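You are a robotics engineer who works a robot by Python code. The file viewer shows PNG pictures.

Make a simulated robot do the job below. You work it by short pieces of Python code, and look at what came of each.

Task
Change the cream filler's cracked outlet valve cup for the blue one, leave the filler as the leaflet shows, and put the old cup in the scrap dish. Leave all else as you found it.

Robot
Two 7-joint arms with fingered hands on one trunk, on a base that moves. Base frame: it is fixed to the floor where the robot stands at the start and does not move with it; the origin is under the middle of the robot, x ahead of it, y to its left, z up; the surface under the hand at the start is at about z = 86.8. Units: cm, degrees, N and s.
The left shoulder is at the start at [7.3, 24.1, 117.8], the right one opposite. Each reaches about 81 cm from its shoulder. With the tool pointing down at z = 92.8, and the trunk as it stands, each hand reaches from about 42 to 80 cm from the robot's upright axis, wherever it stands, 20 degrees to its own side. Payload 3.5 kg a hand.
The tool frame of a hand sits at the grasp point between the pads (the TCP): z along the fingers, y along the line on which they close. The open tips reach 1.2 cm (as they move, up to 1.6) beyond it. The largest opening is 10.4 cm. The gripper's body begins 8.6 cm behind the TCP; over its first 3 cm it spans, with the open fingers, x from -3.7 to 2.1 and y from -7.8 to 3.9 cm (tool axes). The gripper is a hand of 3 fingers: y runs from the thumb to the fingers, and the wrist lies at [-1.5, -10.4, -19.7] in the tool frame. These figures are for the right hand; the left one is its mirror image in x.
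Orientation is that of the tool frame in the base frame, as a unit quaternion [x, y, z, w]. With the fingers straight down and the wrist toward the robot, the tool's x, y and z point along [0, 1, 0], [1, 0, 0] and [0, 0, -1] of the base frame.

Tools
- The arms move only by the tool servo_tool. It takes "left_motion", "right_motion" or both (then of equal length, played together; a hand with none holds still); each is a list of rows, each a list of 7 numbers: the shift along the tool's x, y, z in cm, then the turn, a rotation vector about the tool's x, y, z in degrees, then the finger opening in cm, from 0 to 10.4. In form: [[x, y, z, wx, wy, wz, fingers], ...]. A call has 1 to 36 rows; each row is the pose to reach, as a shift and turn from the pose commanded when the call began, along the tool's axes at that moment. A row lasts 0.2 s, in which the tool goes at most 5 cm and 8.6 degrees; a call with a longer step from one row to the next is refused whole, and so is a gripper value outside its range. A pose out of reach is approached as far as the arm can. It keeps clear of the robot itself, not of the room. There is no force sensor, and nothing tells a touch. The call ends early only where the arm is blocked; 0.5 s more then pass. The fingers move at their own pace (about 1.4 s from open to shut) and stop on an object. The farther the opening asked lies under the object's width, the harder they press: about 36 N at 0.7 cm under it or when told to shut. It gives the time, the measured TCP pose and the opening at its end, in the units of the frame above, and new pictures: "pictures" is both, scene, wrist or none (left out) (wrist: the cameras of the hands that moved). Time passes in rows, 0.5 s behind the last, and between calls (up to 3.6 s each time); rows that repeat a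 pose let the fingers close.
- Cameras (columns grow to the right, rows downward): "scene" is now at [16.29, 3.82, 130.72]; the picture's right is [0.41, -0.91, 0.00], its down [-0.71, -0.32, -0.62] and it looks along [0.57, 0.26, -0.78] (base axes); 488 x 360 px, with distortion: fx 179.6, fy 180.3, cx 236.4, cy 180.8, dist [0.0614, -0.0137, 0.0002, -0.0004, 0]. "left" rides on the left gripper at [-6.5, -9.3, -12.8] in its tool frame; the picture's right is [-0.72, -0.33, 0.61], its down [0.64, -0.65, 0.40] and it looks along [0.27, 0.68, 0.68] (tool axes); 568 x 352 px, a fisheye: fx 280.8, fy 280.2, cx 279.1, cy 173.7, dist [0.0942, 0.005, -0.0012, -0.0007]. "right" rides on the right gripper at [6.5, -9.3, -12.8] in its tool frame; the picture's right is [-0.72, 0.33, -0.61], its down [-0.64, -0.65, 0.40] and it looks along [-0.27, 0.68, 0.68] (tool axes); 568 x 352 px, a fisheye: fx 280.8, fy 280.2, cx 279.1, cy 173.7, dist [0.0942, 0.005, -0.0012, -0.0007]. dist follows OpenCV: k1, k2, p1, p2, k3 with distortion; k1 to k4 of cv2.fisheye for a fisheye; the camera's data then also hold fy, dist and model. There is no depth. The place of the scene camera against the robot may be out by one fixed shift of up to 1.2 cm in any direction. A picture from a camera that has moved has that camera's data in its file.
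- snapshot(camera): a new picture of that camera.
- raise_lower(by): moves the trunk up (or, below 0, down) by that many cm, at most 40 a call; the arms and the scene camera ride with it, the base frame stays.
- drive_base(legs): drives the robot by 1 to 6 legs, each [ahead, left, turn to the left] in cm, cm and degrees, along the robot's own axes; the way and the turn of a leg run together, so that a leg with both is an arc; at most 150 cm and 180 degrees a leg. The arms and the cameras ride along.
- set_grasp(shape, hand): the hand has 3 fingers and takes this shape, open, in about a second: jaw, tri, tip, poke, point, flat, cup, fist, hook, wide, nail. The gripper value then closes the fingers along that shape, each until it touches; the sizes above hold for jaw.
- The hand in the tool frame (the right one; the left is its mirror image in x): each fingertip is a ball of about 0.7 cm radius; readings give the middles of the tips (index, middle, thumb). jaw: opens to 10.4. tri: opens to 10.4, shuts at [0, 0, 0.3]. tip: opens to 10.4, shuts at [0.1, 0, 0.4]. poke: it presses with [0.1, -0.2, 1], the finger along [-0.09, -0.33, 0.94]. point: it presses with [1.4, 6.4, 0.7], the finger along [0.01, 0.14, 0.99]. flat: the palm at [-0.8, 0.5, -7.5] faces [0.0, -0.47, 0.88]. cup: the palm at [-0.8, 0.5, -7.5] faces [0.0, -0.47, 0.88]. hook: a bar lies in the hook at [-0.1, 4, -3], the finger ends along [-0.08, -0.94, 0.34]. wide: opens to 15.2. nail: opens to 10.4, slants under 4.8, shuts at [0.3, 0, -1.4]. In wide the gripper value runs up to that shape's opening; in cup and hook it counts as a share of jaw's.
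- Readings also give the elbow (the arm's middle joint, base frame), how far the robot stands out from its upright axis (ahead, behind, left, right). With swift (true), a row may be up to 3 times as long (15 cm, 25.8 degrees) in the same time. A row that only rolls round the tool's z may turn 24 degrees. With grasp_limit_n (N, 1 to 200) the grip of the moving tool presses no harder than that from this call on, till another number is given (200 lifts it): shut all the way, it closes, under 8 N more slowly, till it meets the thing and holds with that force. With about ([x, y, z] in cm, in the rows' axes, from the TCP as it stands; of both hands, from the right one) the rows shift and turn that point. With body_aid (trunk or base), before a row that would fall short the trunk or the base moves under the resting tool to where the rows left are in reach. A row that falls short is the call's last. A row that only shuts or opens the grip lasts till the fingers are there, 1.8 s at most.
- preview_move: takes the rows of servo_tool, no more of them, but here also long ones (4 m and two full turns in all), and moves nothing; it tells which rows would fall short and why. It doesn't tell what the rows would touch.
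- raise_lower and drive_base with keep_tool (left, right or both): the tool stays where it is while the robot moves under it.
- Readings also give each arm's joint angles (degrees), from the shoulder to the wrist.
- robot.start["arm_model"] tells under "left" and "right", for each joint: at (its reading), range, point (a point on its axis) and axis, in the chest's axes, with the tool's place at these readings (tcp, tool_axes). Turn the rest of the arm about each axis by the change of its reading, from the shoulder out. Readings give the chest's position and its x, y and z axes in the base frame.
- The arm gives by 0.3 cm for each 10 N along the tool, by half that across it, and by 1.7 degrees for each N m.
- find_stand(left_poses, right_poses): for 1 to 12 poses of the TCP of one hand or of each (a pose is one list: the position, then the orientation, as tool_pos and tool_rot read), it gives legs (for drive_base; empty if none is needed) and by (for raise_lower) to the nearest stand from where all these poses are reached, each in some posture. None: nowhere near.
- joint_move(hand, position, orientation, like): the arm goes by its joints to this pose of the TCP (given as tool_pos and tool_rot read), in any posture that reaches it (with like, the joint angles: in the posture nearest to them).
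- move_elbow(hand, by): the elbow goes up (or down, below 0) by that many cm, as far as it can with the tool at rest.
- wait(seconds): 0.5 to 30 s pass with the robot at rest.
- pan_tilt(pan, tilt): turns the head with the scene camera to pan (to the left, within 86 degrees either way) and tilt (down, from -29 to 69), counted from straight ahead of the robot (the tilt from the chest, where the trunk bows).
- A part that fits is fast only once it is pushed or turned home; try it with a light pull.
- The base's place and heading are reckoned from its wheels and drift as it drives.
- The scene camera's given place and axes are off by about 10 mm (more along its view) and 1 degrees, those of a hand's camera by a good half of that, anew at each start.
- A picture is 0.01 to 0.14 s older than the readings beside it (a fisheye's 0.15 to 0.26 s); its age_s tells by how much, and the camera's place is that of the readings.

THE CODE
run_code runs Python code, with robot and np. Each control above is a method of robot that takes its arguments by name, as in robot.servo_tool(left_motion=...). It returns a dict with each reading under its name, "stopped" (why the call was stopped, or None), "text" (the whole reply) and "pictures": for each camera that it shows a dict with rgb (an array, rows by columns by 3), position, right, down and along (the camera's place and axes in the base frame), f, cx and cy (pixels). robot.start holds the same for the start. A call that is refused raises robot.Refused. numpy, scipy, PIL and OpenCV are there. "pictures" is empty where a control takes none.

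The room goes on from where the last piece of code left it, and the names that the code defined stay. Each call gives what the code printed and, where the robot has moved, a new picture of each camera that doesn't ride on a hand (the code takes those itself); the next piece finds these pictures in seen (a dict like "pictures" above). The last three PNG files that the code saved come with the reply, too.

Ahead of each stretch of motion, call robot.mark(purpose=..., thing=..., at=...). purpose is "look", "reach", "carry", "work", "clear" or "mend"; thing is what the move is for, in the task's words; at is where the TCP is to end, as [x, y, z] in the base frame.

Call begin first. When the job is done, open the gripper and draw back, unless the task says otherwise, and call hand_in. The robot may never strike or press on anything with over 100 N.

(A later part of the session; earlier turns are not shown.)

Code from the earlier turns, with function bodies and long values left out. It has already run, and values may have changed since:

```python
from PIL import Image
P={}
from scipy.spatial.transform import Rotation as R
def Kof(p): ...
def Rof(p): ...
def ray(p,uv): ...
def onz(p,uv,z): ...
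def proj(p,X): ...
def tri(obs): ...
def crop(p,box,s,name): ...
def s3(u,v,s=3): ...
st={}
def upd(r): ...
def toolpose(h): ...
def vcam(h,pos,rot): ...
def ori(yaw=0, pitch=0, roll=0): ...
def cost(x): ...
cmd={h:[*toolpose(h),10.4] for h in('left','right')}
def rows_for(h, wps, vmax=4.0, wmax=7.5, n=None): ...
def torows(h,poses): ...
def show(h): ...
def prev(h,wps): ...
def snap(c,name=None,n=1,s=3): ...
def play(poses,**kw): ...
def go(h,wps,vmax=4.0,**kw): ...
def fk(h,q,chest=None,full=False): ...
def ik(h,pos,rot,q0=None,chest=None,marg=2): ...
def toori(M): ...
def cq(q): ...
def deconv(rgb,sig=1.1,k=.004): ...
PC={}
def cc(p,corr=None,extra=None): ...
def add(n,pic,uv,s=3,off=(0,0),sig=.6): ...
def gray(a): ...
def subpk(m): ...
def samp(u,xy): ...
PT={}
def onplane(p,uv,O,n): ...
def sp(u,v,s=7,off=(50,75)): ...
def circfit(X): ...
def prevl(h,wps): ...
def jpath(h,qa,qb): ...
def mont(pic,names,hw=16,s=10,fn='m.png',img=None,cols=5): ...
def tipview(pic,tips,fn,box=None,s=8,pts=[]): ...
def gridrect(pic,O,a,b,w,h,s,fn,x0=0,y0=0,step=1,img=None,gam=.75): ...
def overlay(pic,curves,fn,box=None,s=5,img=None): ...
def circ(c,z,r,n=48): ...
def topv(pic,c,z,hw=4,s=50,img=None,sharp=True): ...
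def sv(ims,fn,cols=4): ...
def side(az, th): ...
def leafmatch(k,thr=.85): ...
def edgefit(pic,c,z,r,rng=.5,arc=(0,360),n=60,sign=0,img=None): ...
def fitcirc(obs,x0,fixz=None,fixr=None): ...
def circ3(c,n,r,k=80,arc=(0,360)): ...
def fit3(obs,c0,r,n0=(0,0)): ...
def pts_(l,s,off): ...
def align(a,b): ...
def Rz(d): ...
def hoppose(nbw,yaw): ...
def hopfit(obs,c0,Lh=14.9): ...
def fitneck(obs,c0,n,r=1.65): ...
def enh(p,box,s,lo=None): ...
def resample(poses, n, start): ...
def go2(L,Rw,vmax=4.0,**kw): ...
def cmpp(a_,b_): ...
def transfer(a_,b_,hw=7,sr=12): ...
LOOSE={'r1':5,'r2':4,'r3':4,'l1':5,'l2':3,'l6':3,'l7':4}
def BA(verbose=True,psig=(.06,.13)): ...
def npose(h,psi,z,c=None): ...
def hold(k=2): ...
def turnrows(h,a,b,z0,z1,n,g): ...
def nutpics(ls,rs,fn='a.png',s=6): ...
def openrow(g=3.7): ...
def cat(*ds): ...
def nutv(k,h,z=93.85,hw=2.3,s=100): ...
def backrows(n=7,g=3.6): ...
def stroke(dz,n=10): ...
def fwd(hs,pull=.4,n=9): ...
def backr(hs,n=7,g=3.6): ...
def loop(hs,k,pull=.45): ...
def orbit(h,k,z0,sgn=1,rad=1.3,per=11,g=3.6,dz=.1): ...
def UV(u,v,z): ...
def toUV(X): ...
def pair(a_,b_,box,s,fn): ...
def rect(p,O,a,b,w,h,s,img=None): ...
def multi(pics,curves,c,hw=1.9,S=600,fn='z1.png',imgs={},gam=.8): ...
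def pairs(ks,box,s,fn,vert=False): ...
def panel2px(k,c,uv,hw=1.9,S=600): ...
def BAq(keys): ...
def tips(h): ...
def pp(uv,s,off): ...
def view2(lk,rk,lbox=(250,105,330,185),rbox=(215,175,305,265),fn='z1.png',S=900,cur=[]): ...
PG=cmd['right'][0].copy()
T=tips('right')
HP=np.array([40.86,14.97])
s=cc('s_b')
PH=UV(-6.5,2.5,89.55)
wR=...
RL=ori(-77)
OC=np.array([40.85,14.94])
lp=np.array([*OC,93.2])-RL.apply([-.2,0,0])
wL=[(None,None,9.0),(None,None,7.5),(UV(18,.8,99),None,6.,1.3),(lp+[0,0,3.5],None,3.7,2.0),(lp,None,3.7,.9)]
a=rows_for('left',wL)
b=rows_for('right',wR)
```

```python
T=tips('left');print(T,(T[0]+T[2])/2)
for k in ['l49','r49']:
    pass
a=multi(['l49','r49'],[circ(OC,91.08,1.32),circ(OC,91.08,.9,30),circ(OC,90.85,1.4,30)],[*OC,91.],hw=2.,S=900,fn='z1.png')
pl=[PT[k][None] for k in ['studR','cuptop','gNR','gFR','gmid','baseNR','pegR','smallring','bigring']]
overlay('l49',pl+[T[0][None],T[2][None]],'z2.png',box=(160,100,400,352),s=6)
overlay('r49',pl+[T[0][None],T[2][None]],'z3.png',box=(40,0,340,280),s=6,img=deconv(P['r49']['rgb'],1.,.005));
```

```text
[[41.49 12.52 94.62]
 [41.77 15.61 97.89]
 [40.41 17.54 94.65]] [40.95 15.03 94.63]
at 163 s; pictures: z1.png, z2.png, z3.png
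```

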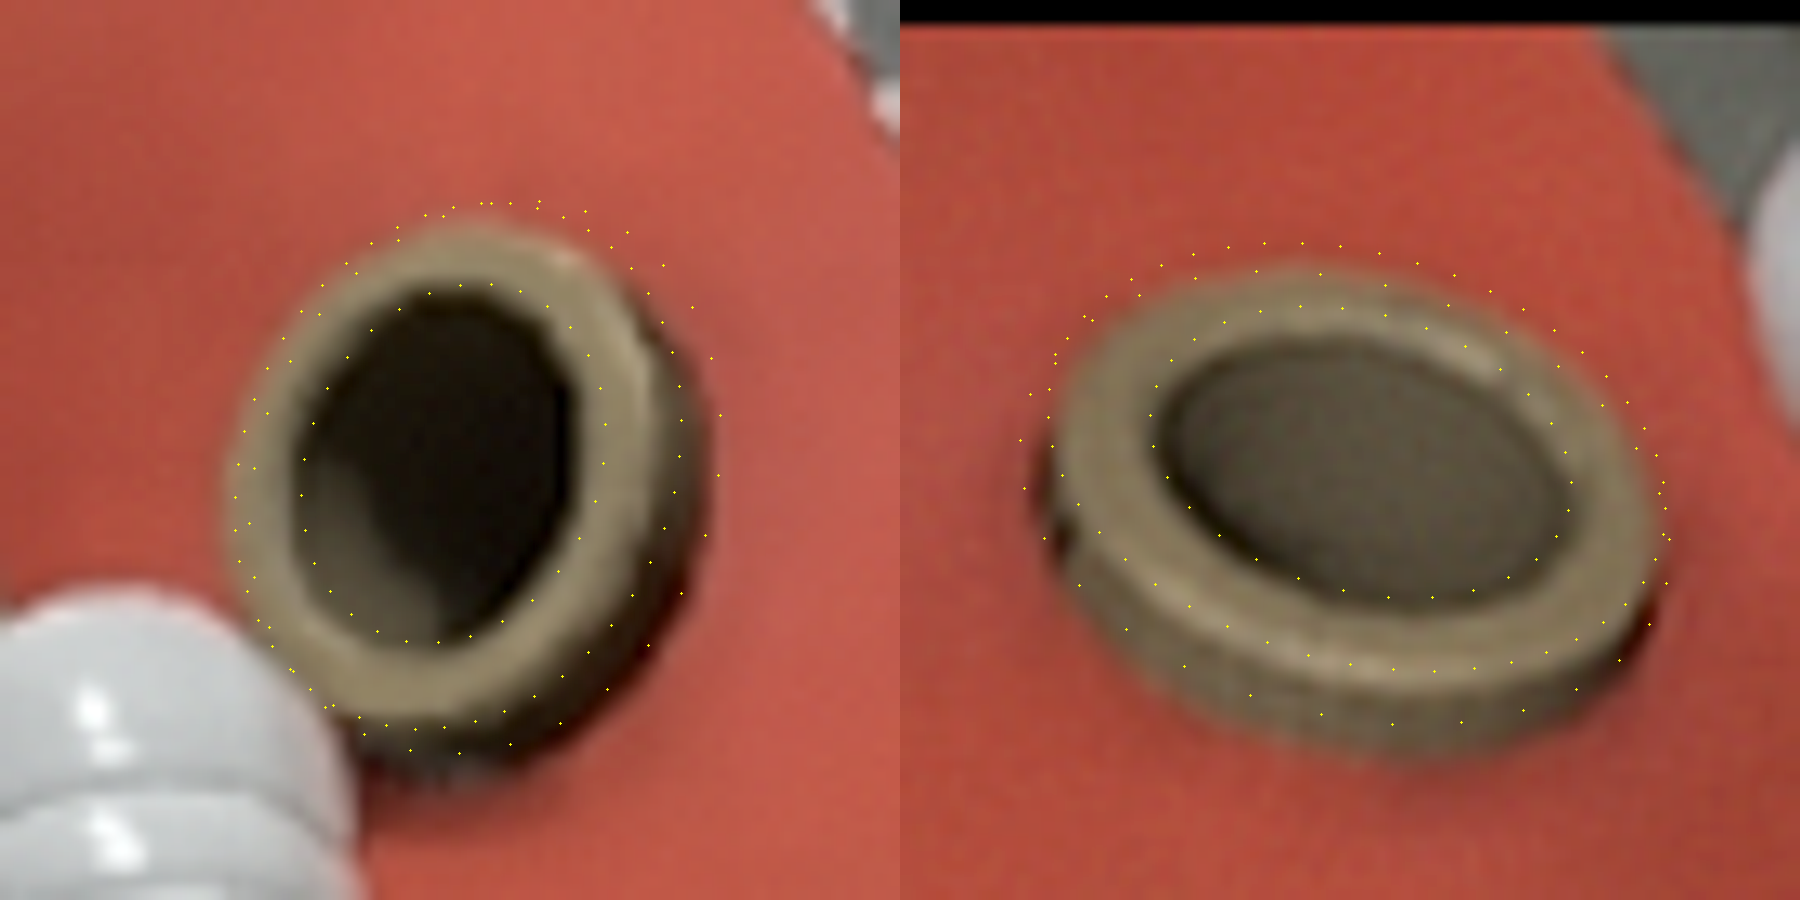

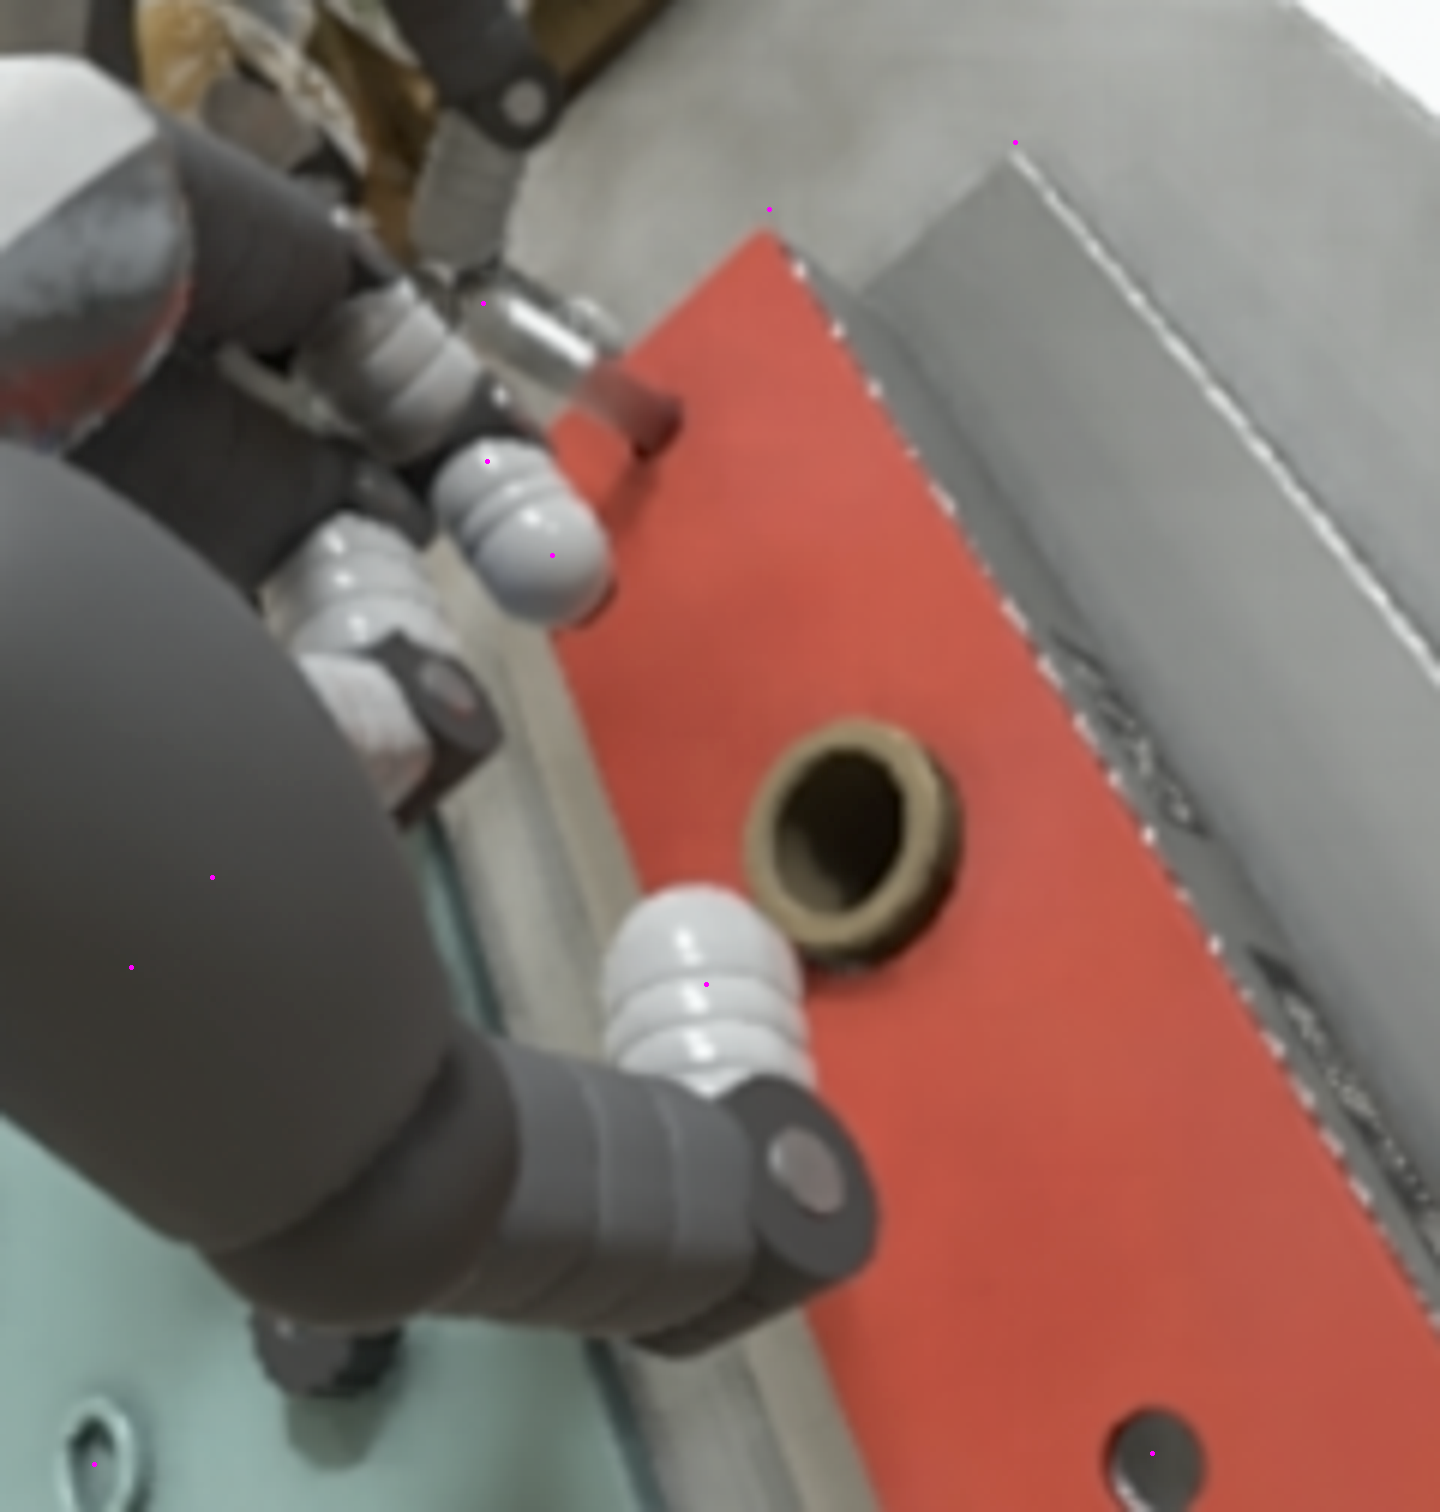

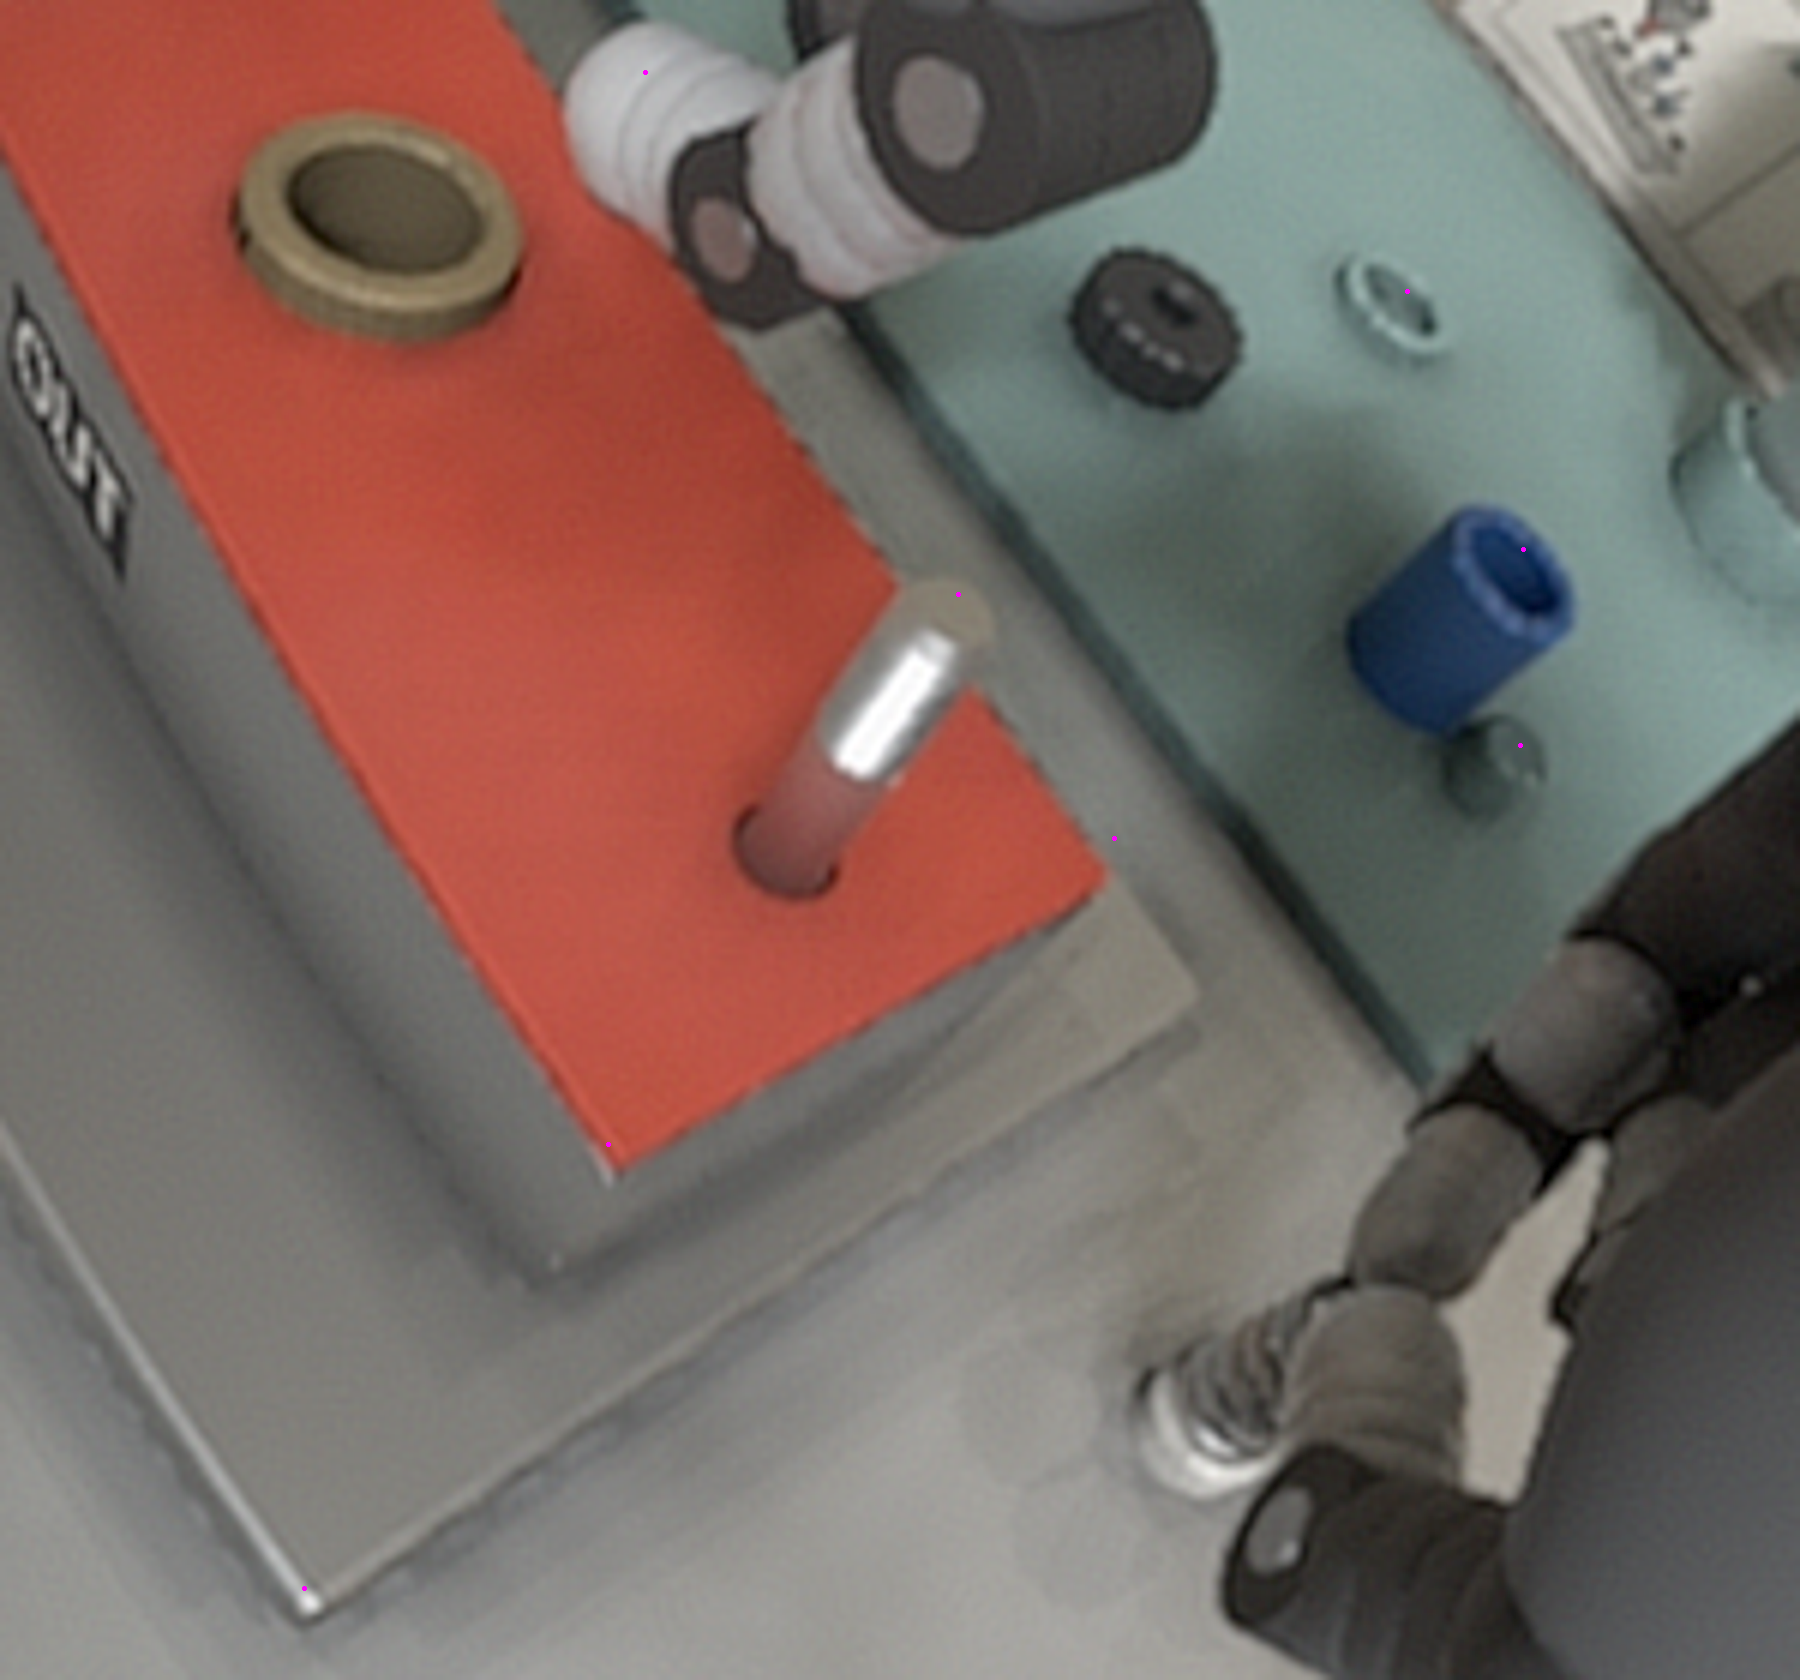

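```python
for n,uv in dict(gNR=(767,228),baseNR=(1015,153),gmid=(1155,1458),smallring=(95,1460)).items(): add(n,'l49',uv,6,(160,100),.5)
for n,uv in dict(gNR=(617,1170),gFR=(1108,876),baseNR=(310,1608),studR=(945,618),cuptop=(1513,566),pegR=(1510,757),smallring=(1393,305)).items(): add(n,'r49',uv,6,(40,0),.5)
c=[*OC,91.]
add('ocup','l49',panel2px('l49',c,(437,472),2.,900),0,(0,0),.3);add('ocup','r49',panel2px('r49',c,(1362-900,472),2.,900),0,(0,0),.3)
LOOSE['r49']=2
BAq(['r4','l4','g','ocup','stem','cuptop','studR','pegR'])
e1=edgefit('l49',PT['ocup'],PT['ocup'][2]-.05,.88,.25);e2=edgefit('r49',PT['ocup'],PT['ocup'][2]-.05,.88,.25,img=deconv(P['r49']['rgb'],1.,.005))
x,res=fitcirc([('l49',e1),('r49',e2)],[*OC,91.1,.88]);print(x,res)
OC=x[:2].copy()
multi(['l49','r49'],[circ(OC,x[2],x[3],30),circ(OC,x[2],1.28),circ(OC,90.8,1.3,30)],[*OC,91.],hw=2.,S=900,fn='z1.png')
# tips in the same (corrected) frame as the left picture
def camtool(k):
    p=P[k];q=cc(k);q0=cc(p,extra=np.zeros(6));M=Rof(q)@Rof(q0).T
    tp_,tr_=p['tool'];return q['position']+M@(tp_-q0['position']),R.from_matrix(M)*tr_
tp_,tr_=camtool('l49');print(tp_,P['l49']['tool'][0]);ft=tp_+tr_.apply(st['left_fingertips']);print((ft[0]+ft[2])/2)
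```

```text
cost 116.59887019527267 966
l40 rms 0.24 [-0.    0.02 -0.   -0.04 -0.05 -0.04] []
l43 rms 0.38 [-0.01 -0.    0.1  -0.03 -0.02  0.02] []
l49 rms 0.33 [-0.03 -0.05 -0.04  0.07  0.01 -0.03] []
r40 rms 0.26 [ 0.01 -0.02 -0.01  0.01  0.09  0.05] []
r43 rms 0.25 [ 0.    0.02 -0.   -0.06 -0.09 -0.1 ] []
r49 rms 0.21 [ 0.05 -0.09 -0.11  0.21  0.19  0.24] []
cuptop [56.2  11.01 89.68] [0.08 0.06 0.13]
pegR [56.35  8.72 87.82] [0.11 0.07 0.15]
studR [42.49  7.95 94.14] [0.05 0.05 0.11]
gNL [33.03 36.65 90.71] [0.06 0.06 0.12]
gFL [38.51 37.9  90.74] [0.06 0.08 0.13]
gmid [39.31 21.84 90.85] [0.05 0.05 0.12]
stem [40.8  14.97 92.28] [0.05 0.05 0.12]
gNR [40.15  5.8  90.7 ] [0.06 0.06 0.12]
gFR [45.45  7.03 90.97] [0.07 0.06 0.13]
ocup [40.87 14.95 91.23] [0.05 0.05 0.12]
[40.89 14.94 91.25  0.89] 0.016704698531896156
[41.07 15.   93.24] [41.1  15.03 93.17]
[40.92 15.   94.7 ]
at 163 s; pictures: z1.png
```

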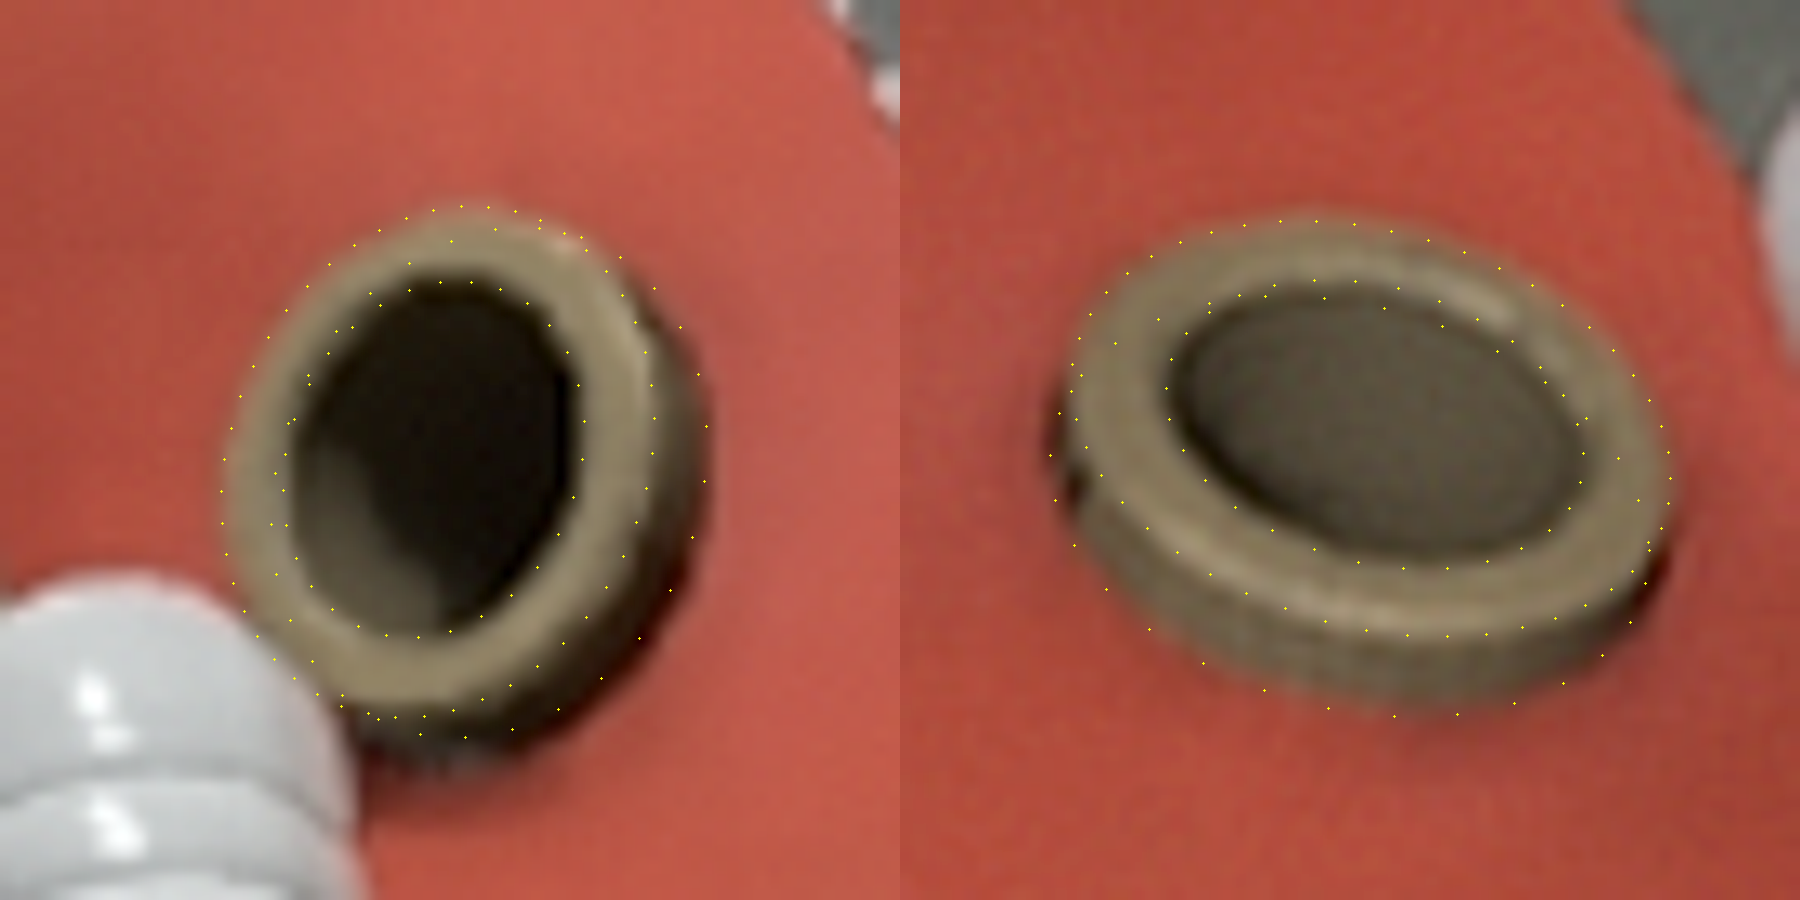

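```python
lp=cmd['left'][0]+[-.04,-.05,0];lp[2]=90.02
robot.mark(purpose='reach',thing='old outlet valve cup',at=list(map(float,lp)))
r=go('left',[(lp+[0,0,.6],None,3.5,.9),(lp,None,3.4,.3),(None,None,3.4),(None,None,0.)]+hold(1),grasp_limit_n=8)
print(st['left_fingertips'],st['left_opening'])
snap('left','l50',n=8,s=0);snap('right','r50',n=8,s=0)
CUPG=lp.copy()
view2('l50','r50',lbox=(215,160,325,280),rbox=(55,0,175,120))
```

```text
left pos [41.2  14.9  90.18] err [ 0.2  -0.03  0.16] rerr [-0.07 -0.35  0.21] open 2.15 J [78.7, 59.2, -81.0, 121.3, 88.3, -52.4, -19.5]
[[-0.24, 1.45, -1.29], [0.81, -0.4, -4.72], [-0.24, -2.4, -1.41]] 2.15
at 165 s; pictures: scene, z1.png
```

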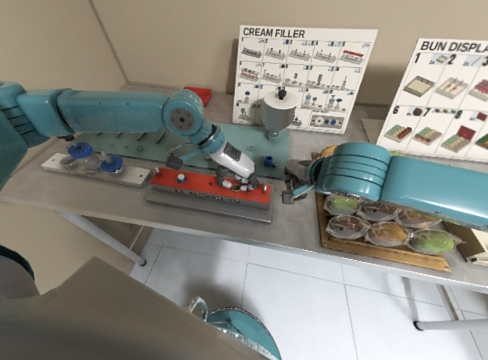

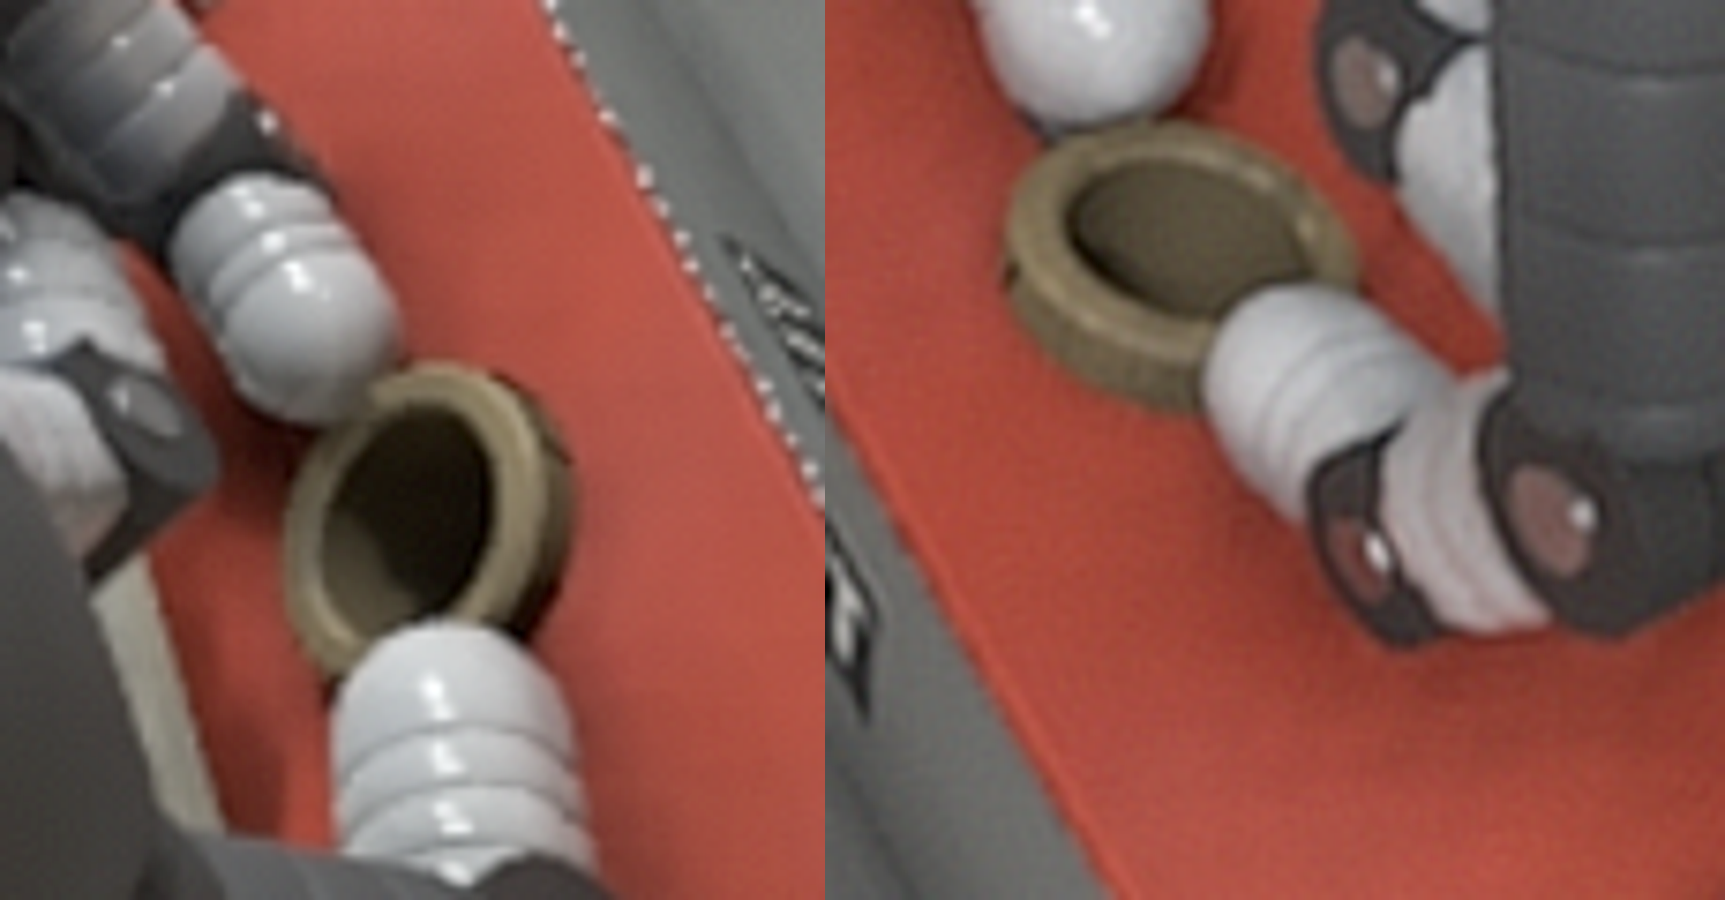

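```python
T=tips('left');print(T)
PC['r50']=PC['r49'].copy()
print(P['r50']['position'],P['r49']['position'],P['l50'].get('age_s'),P['r50'].get('age_s'))
view2('l50','r50',lbox=(215,160,325,280),rbox=(55,0,175,120),cur=[circ(OC,91.25,.89,30),circ(OC,91.23,1.28),circ(OC,90.8,1.3,30),T[0][None],T[2][None]])
pairs(['r49','r50'],(55,0,255,200),4.5,'z2.png')
```

```text
[[41.29 13.44 91.47]
 [41.87 15.48 94.9 ]
 [40.41 17.18 91.58]]
[ 35.15   2.92 102.38] [ 35.12   2.97 102.24] 0.252 0.227
at 165 s; pictures: z1.png, z2.png
```

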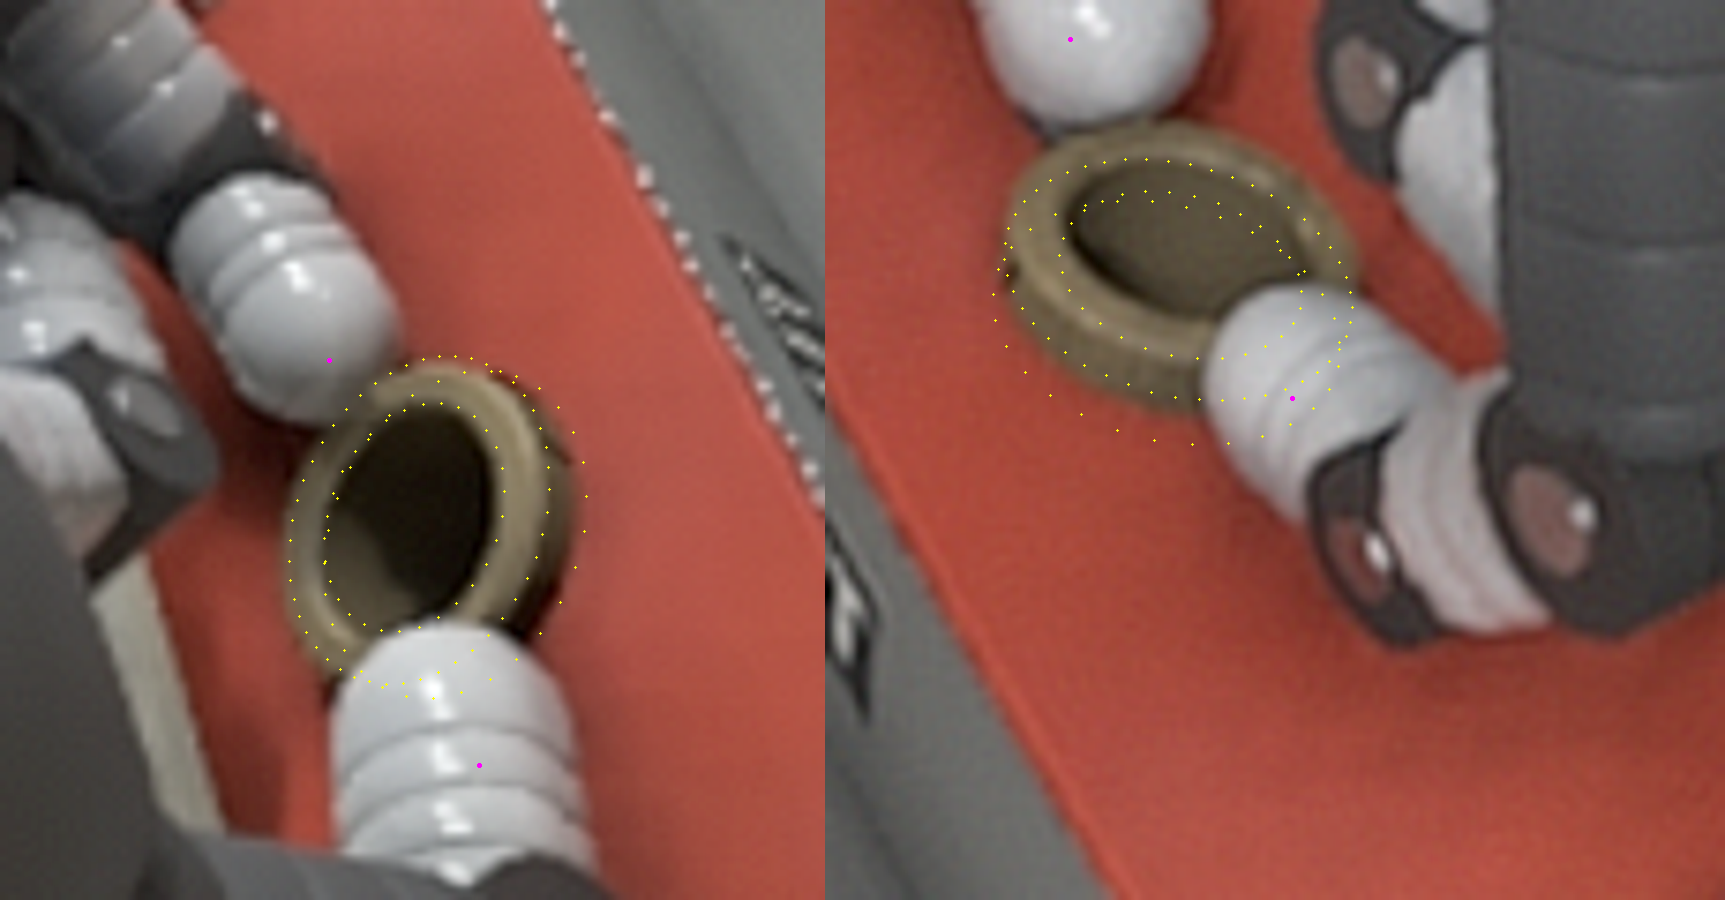

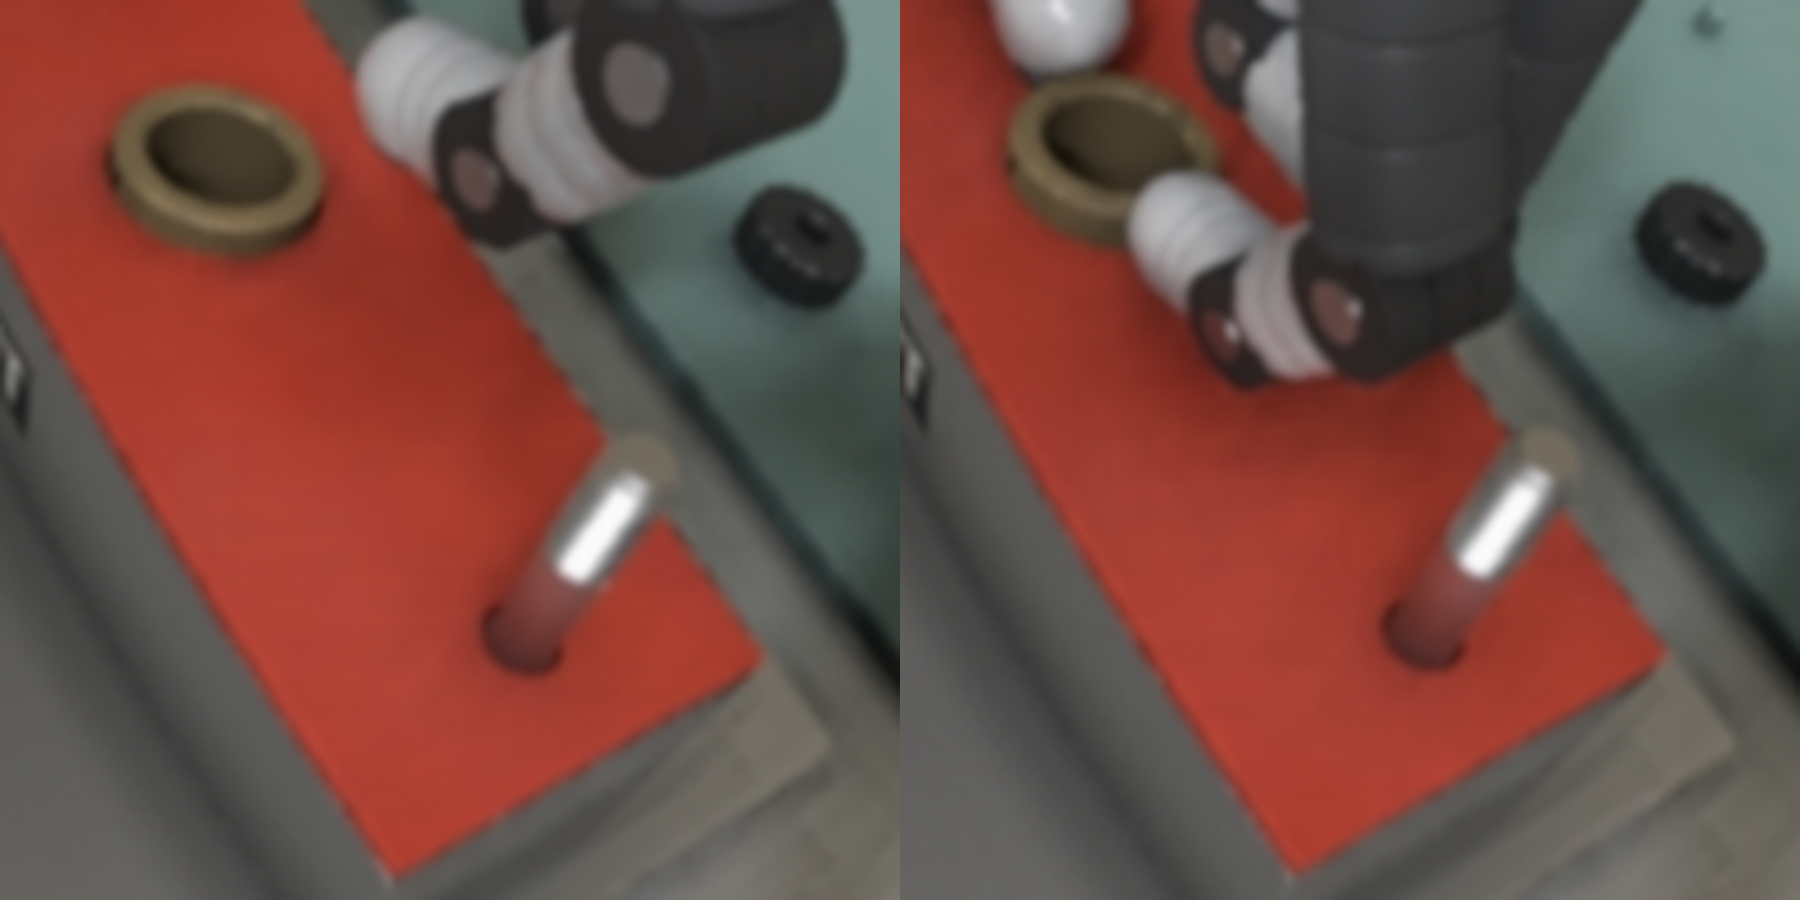

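```python
robot.mark(purpose='work',thing='old outlet valve cup',at=list(map(float,CUPG+[0,0,.14])))
r=go('left',[(CUPG+[0,0,.14],None,0.)]+hold(2))
print(st['left_fingertips'],st['left_opening'])
snap('left','l51',n=8,s=0);snap('right','r51',n=8,s=0)
view2('l51','r51',lbox=(215,160,325,280),rbox=(55,0,175,120))
```

```text
left pos [41.07 14.95 90.21] err [0.07 0.02 0.05] rerr [ 0.03 -0.23  0.21] open 2.01 J [78.8, 59.3, -81.0, 121.4, 88.3, -52.6, -19.4]
[[-0.19, 1.43, -1.39], [0.85, -0.33, -5.37], [-0.17, -2.14, -1.5]] 2.01
at 166 s; pictures: scene, z1.png
```

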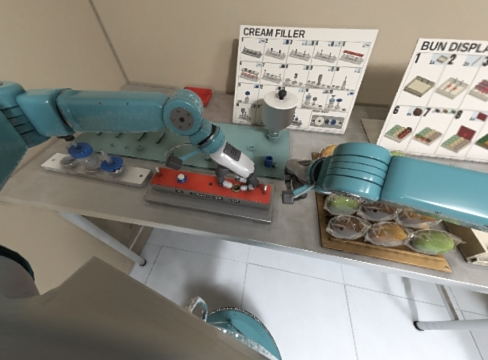

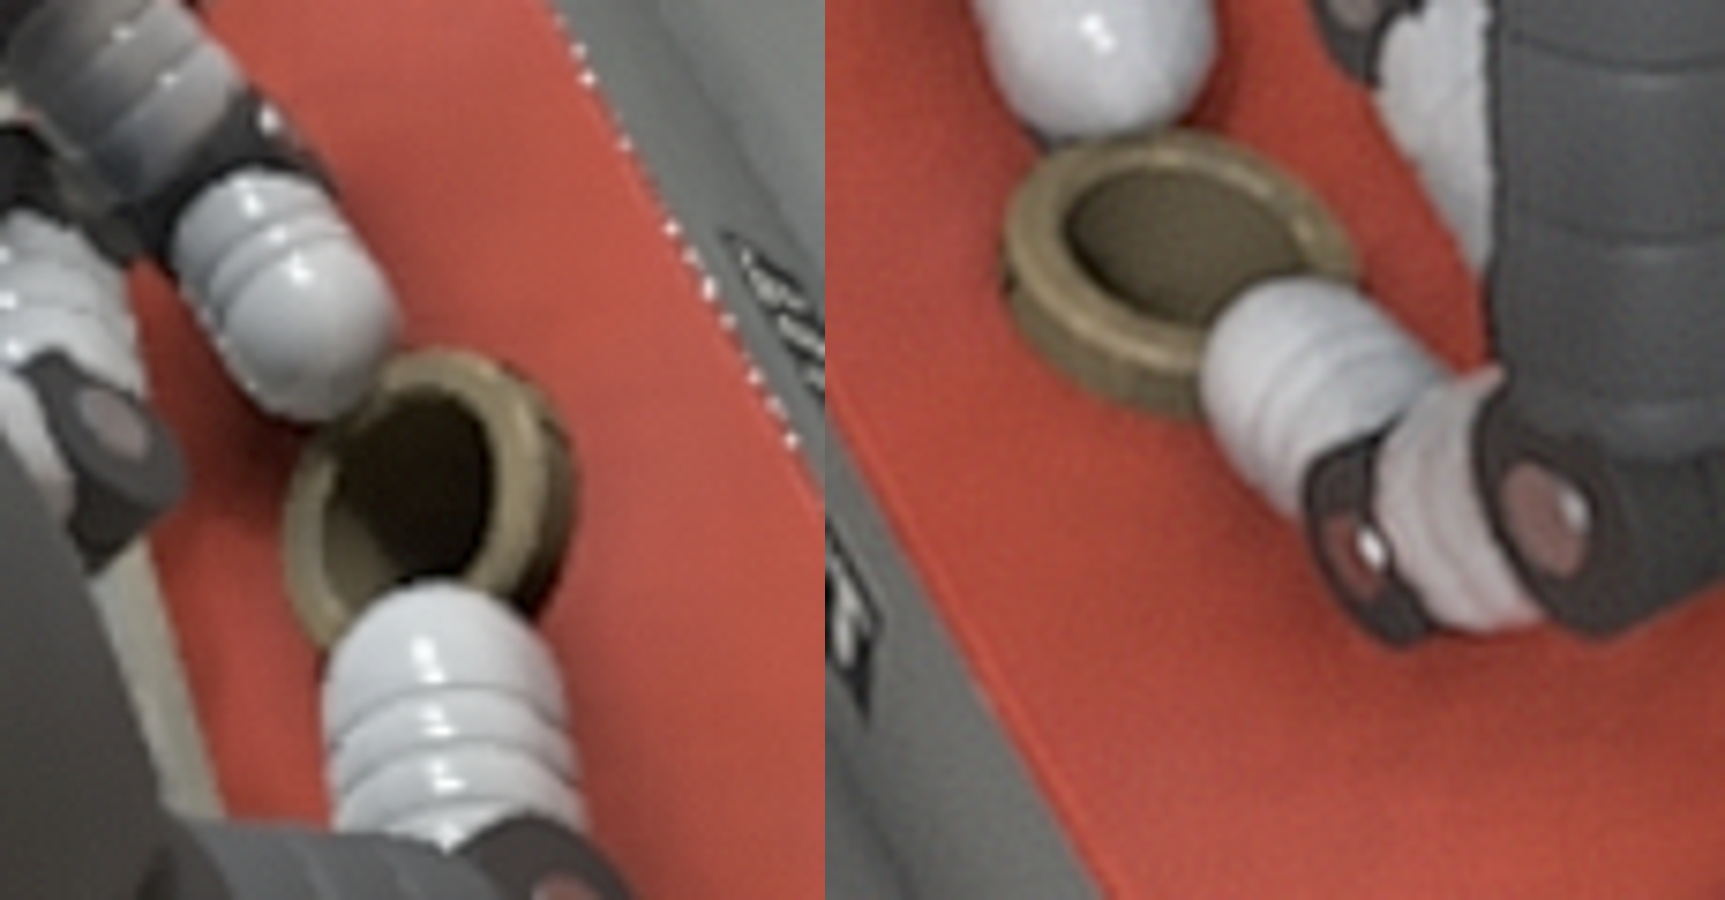

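```python
robot.mark(purpose='carry',thing='old outlet valve cup',at=list(map(float,CUPG+[0,0,1.3])))
r=go('left',[(CUPG+[0,0,.5],None,0.,.2),(CUPG+[0,0,1.3],None,0.,.4)]+hold(1))
print(st['left_fingertips'],st['left_opening'])
snap('left','l52',n=8,s=0);snap('right','r52',n=8,s=0)
view2('l52','r52',lbox=(215,160,325,280),rbox=(55,0,175,120))
```

```text
left pos [41.09 14.74 91.38] err [ 0.09 -0.19  0.06] rerr [-0.07 -0.35  0.09] open 1.7 J [79.9, 59.6, -80.0, 122.2, 89.4, -53.9, -18.7]
[[-0.22, 1.47, -1.31], [0.92, -0.27, -5.75], [-0.22, -1.99, -1.42]] 1.7
at 167 s; pictures: scene, z1.png
```

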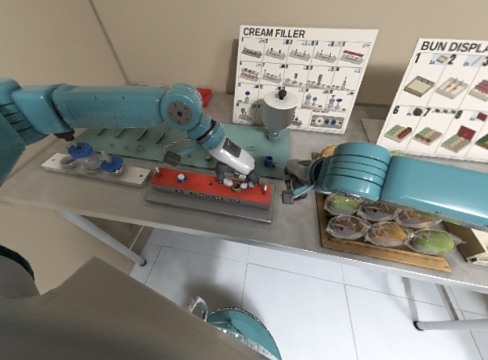

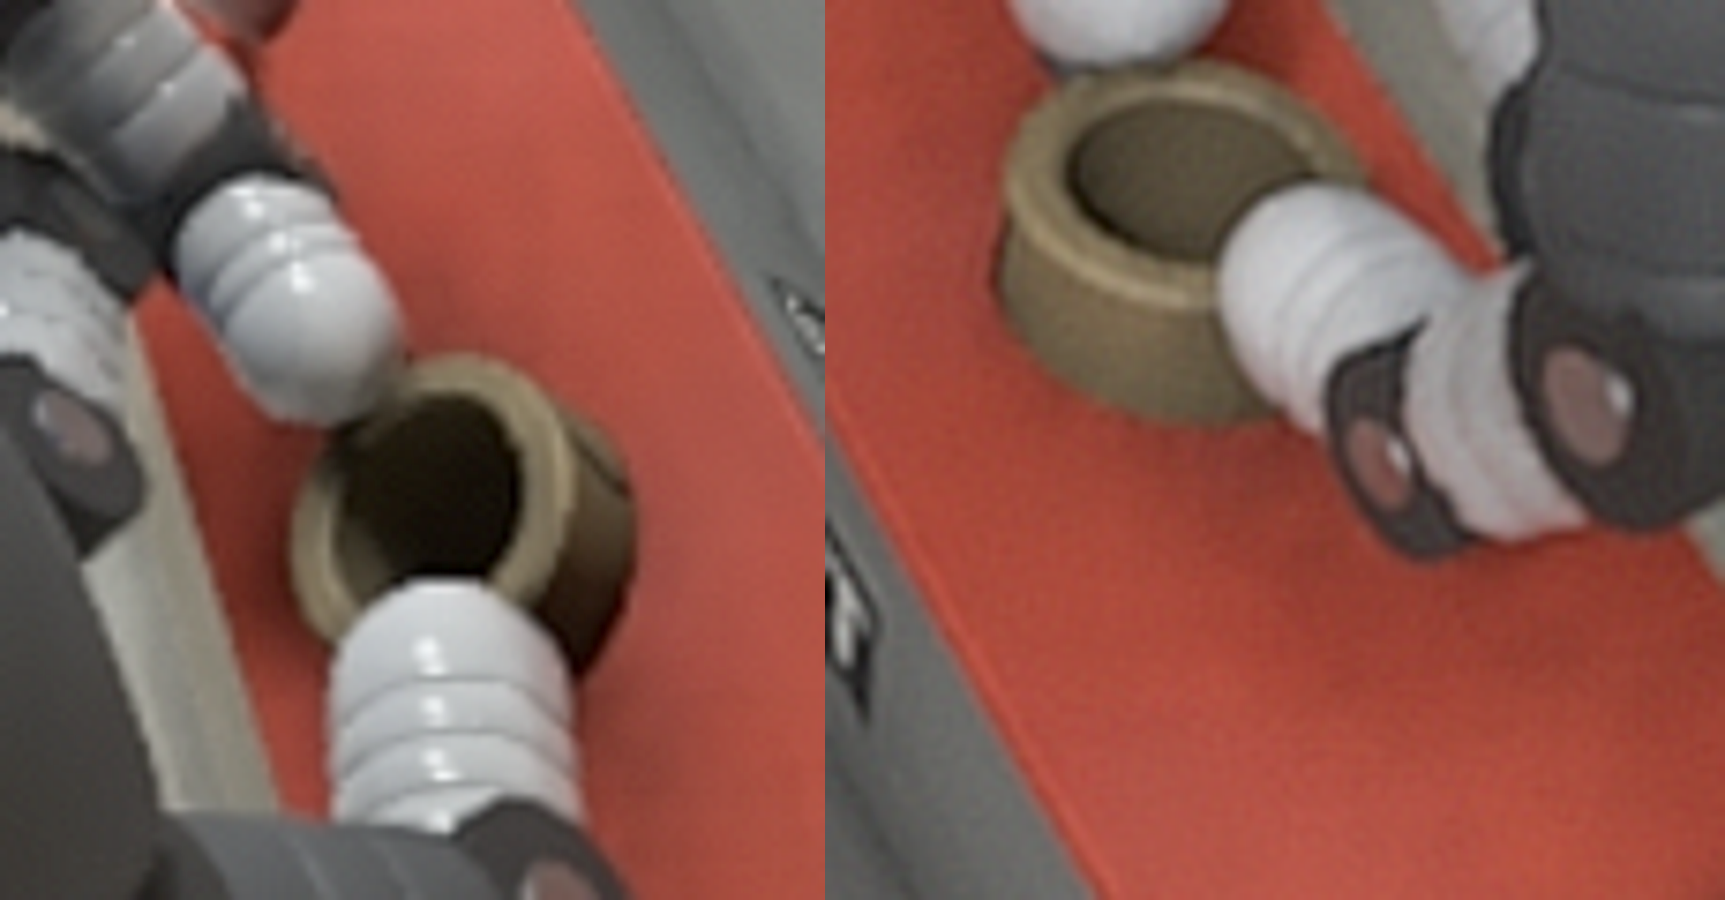

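```python
snap('left','l52',n=16,s=0);snap('right','r52',n=20,s=0);snap('scene','s52',n=12,s=0)
ims=[np.array(Image.fromarray(deconv(P[k]['rgb'],1.,.004)).crop((72,0,132,60)).resize((900,900),Image.BICUBIC)) for k in ['r51','r52']]
Image.fromarray(np.hstack(ims)).save('z1.png')
ims=[np.array(Image.fromarray((255*(deconv(P[k]['rgb'],.6,.02)/255.)**.7).astype(np.uint8)).crop((245,192,305,252)).resize((900,900),Image.BICUBIC)) for k in ['l51','l52']]
Image.fromarray(np.hstack(ims)).save('z2.png')
crop(P['s52'],(215,168,260,200),28,'z3.png')
```

```text
at 167 s; pictures: z1.png, z2.png, z3.png
```

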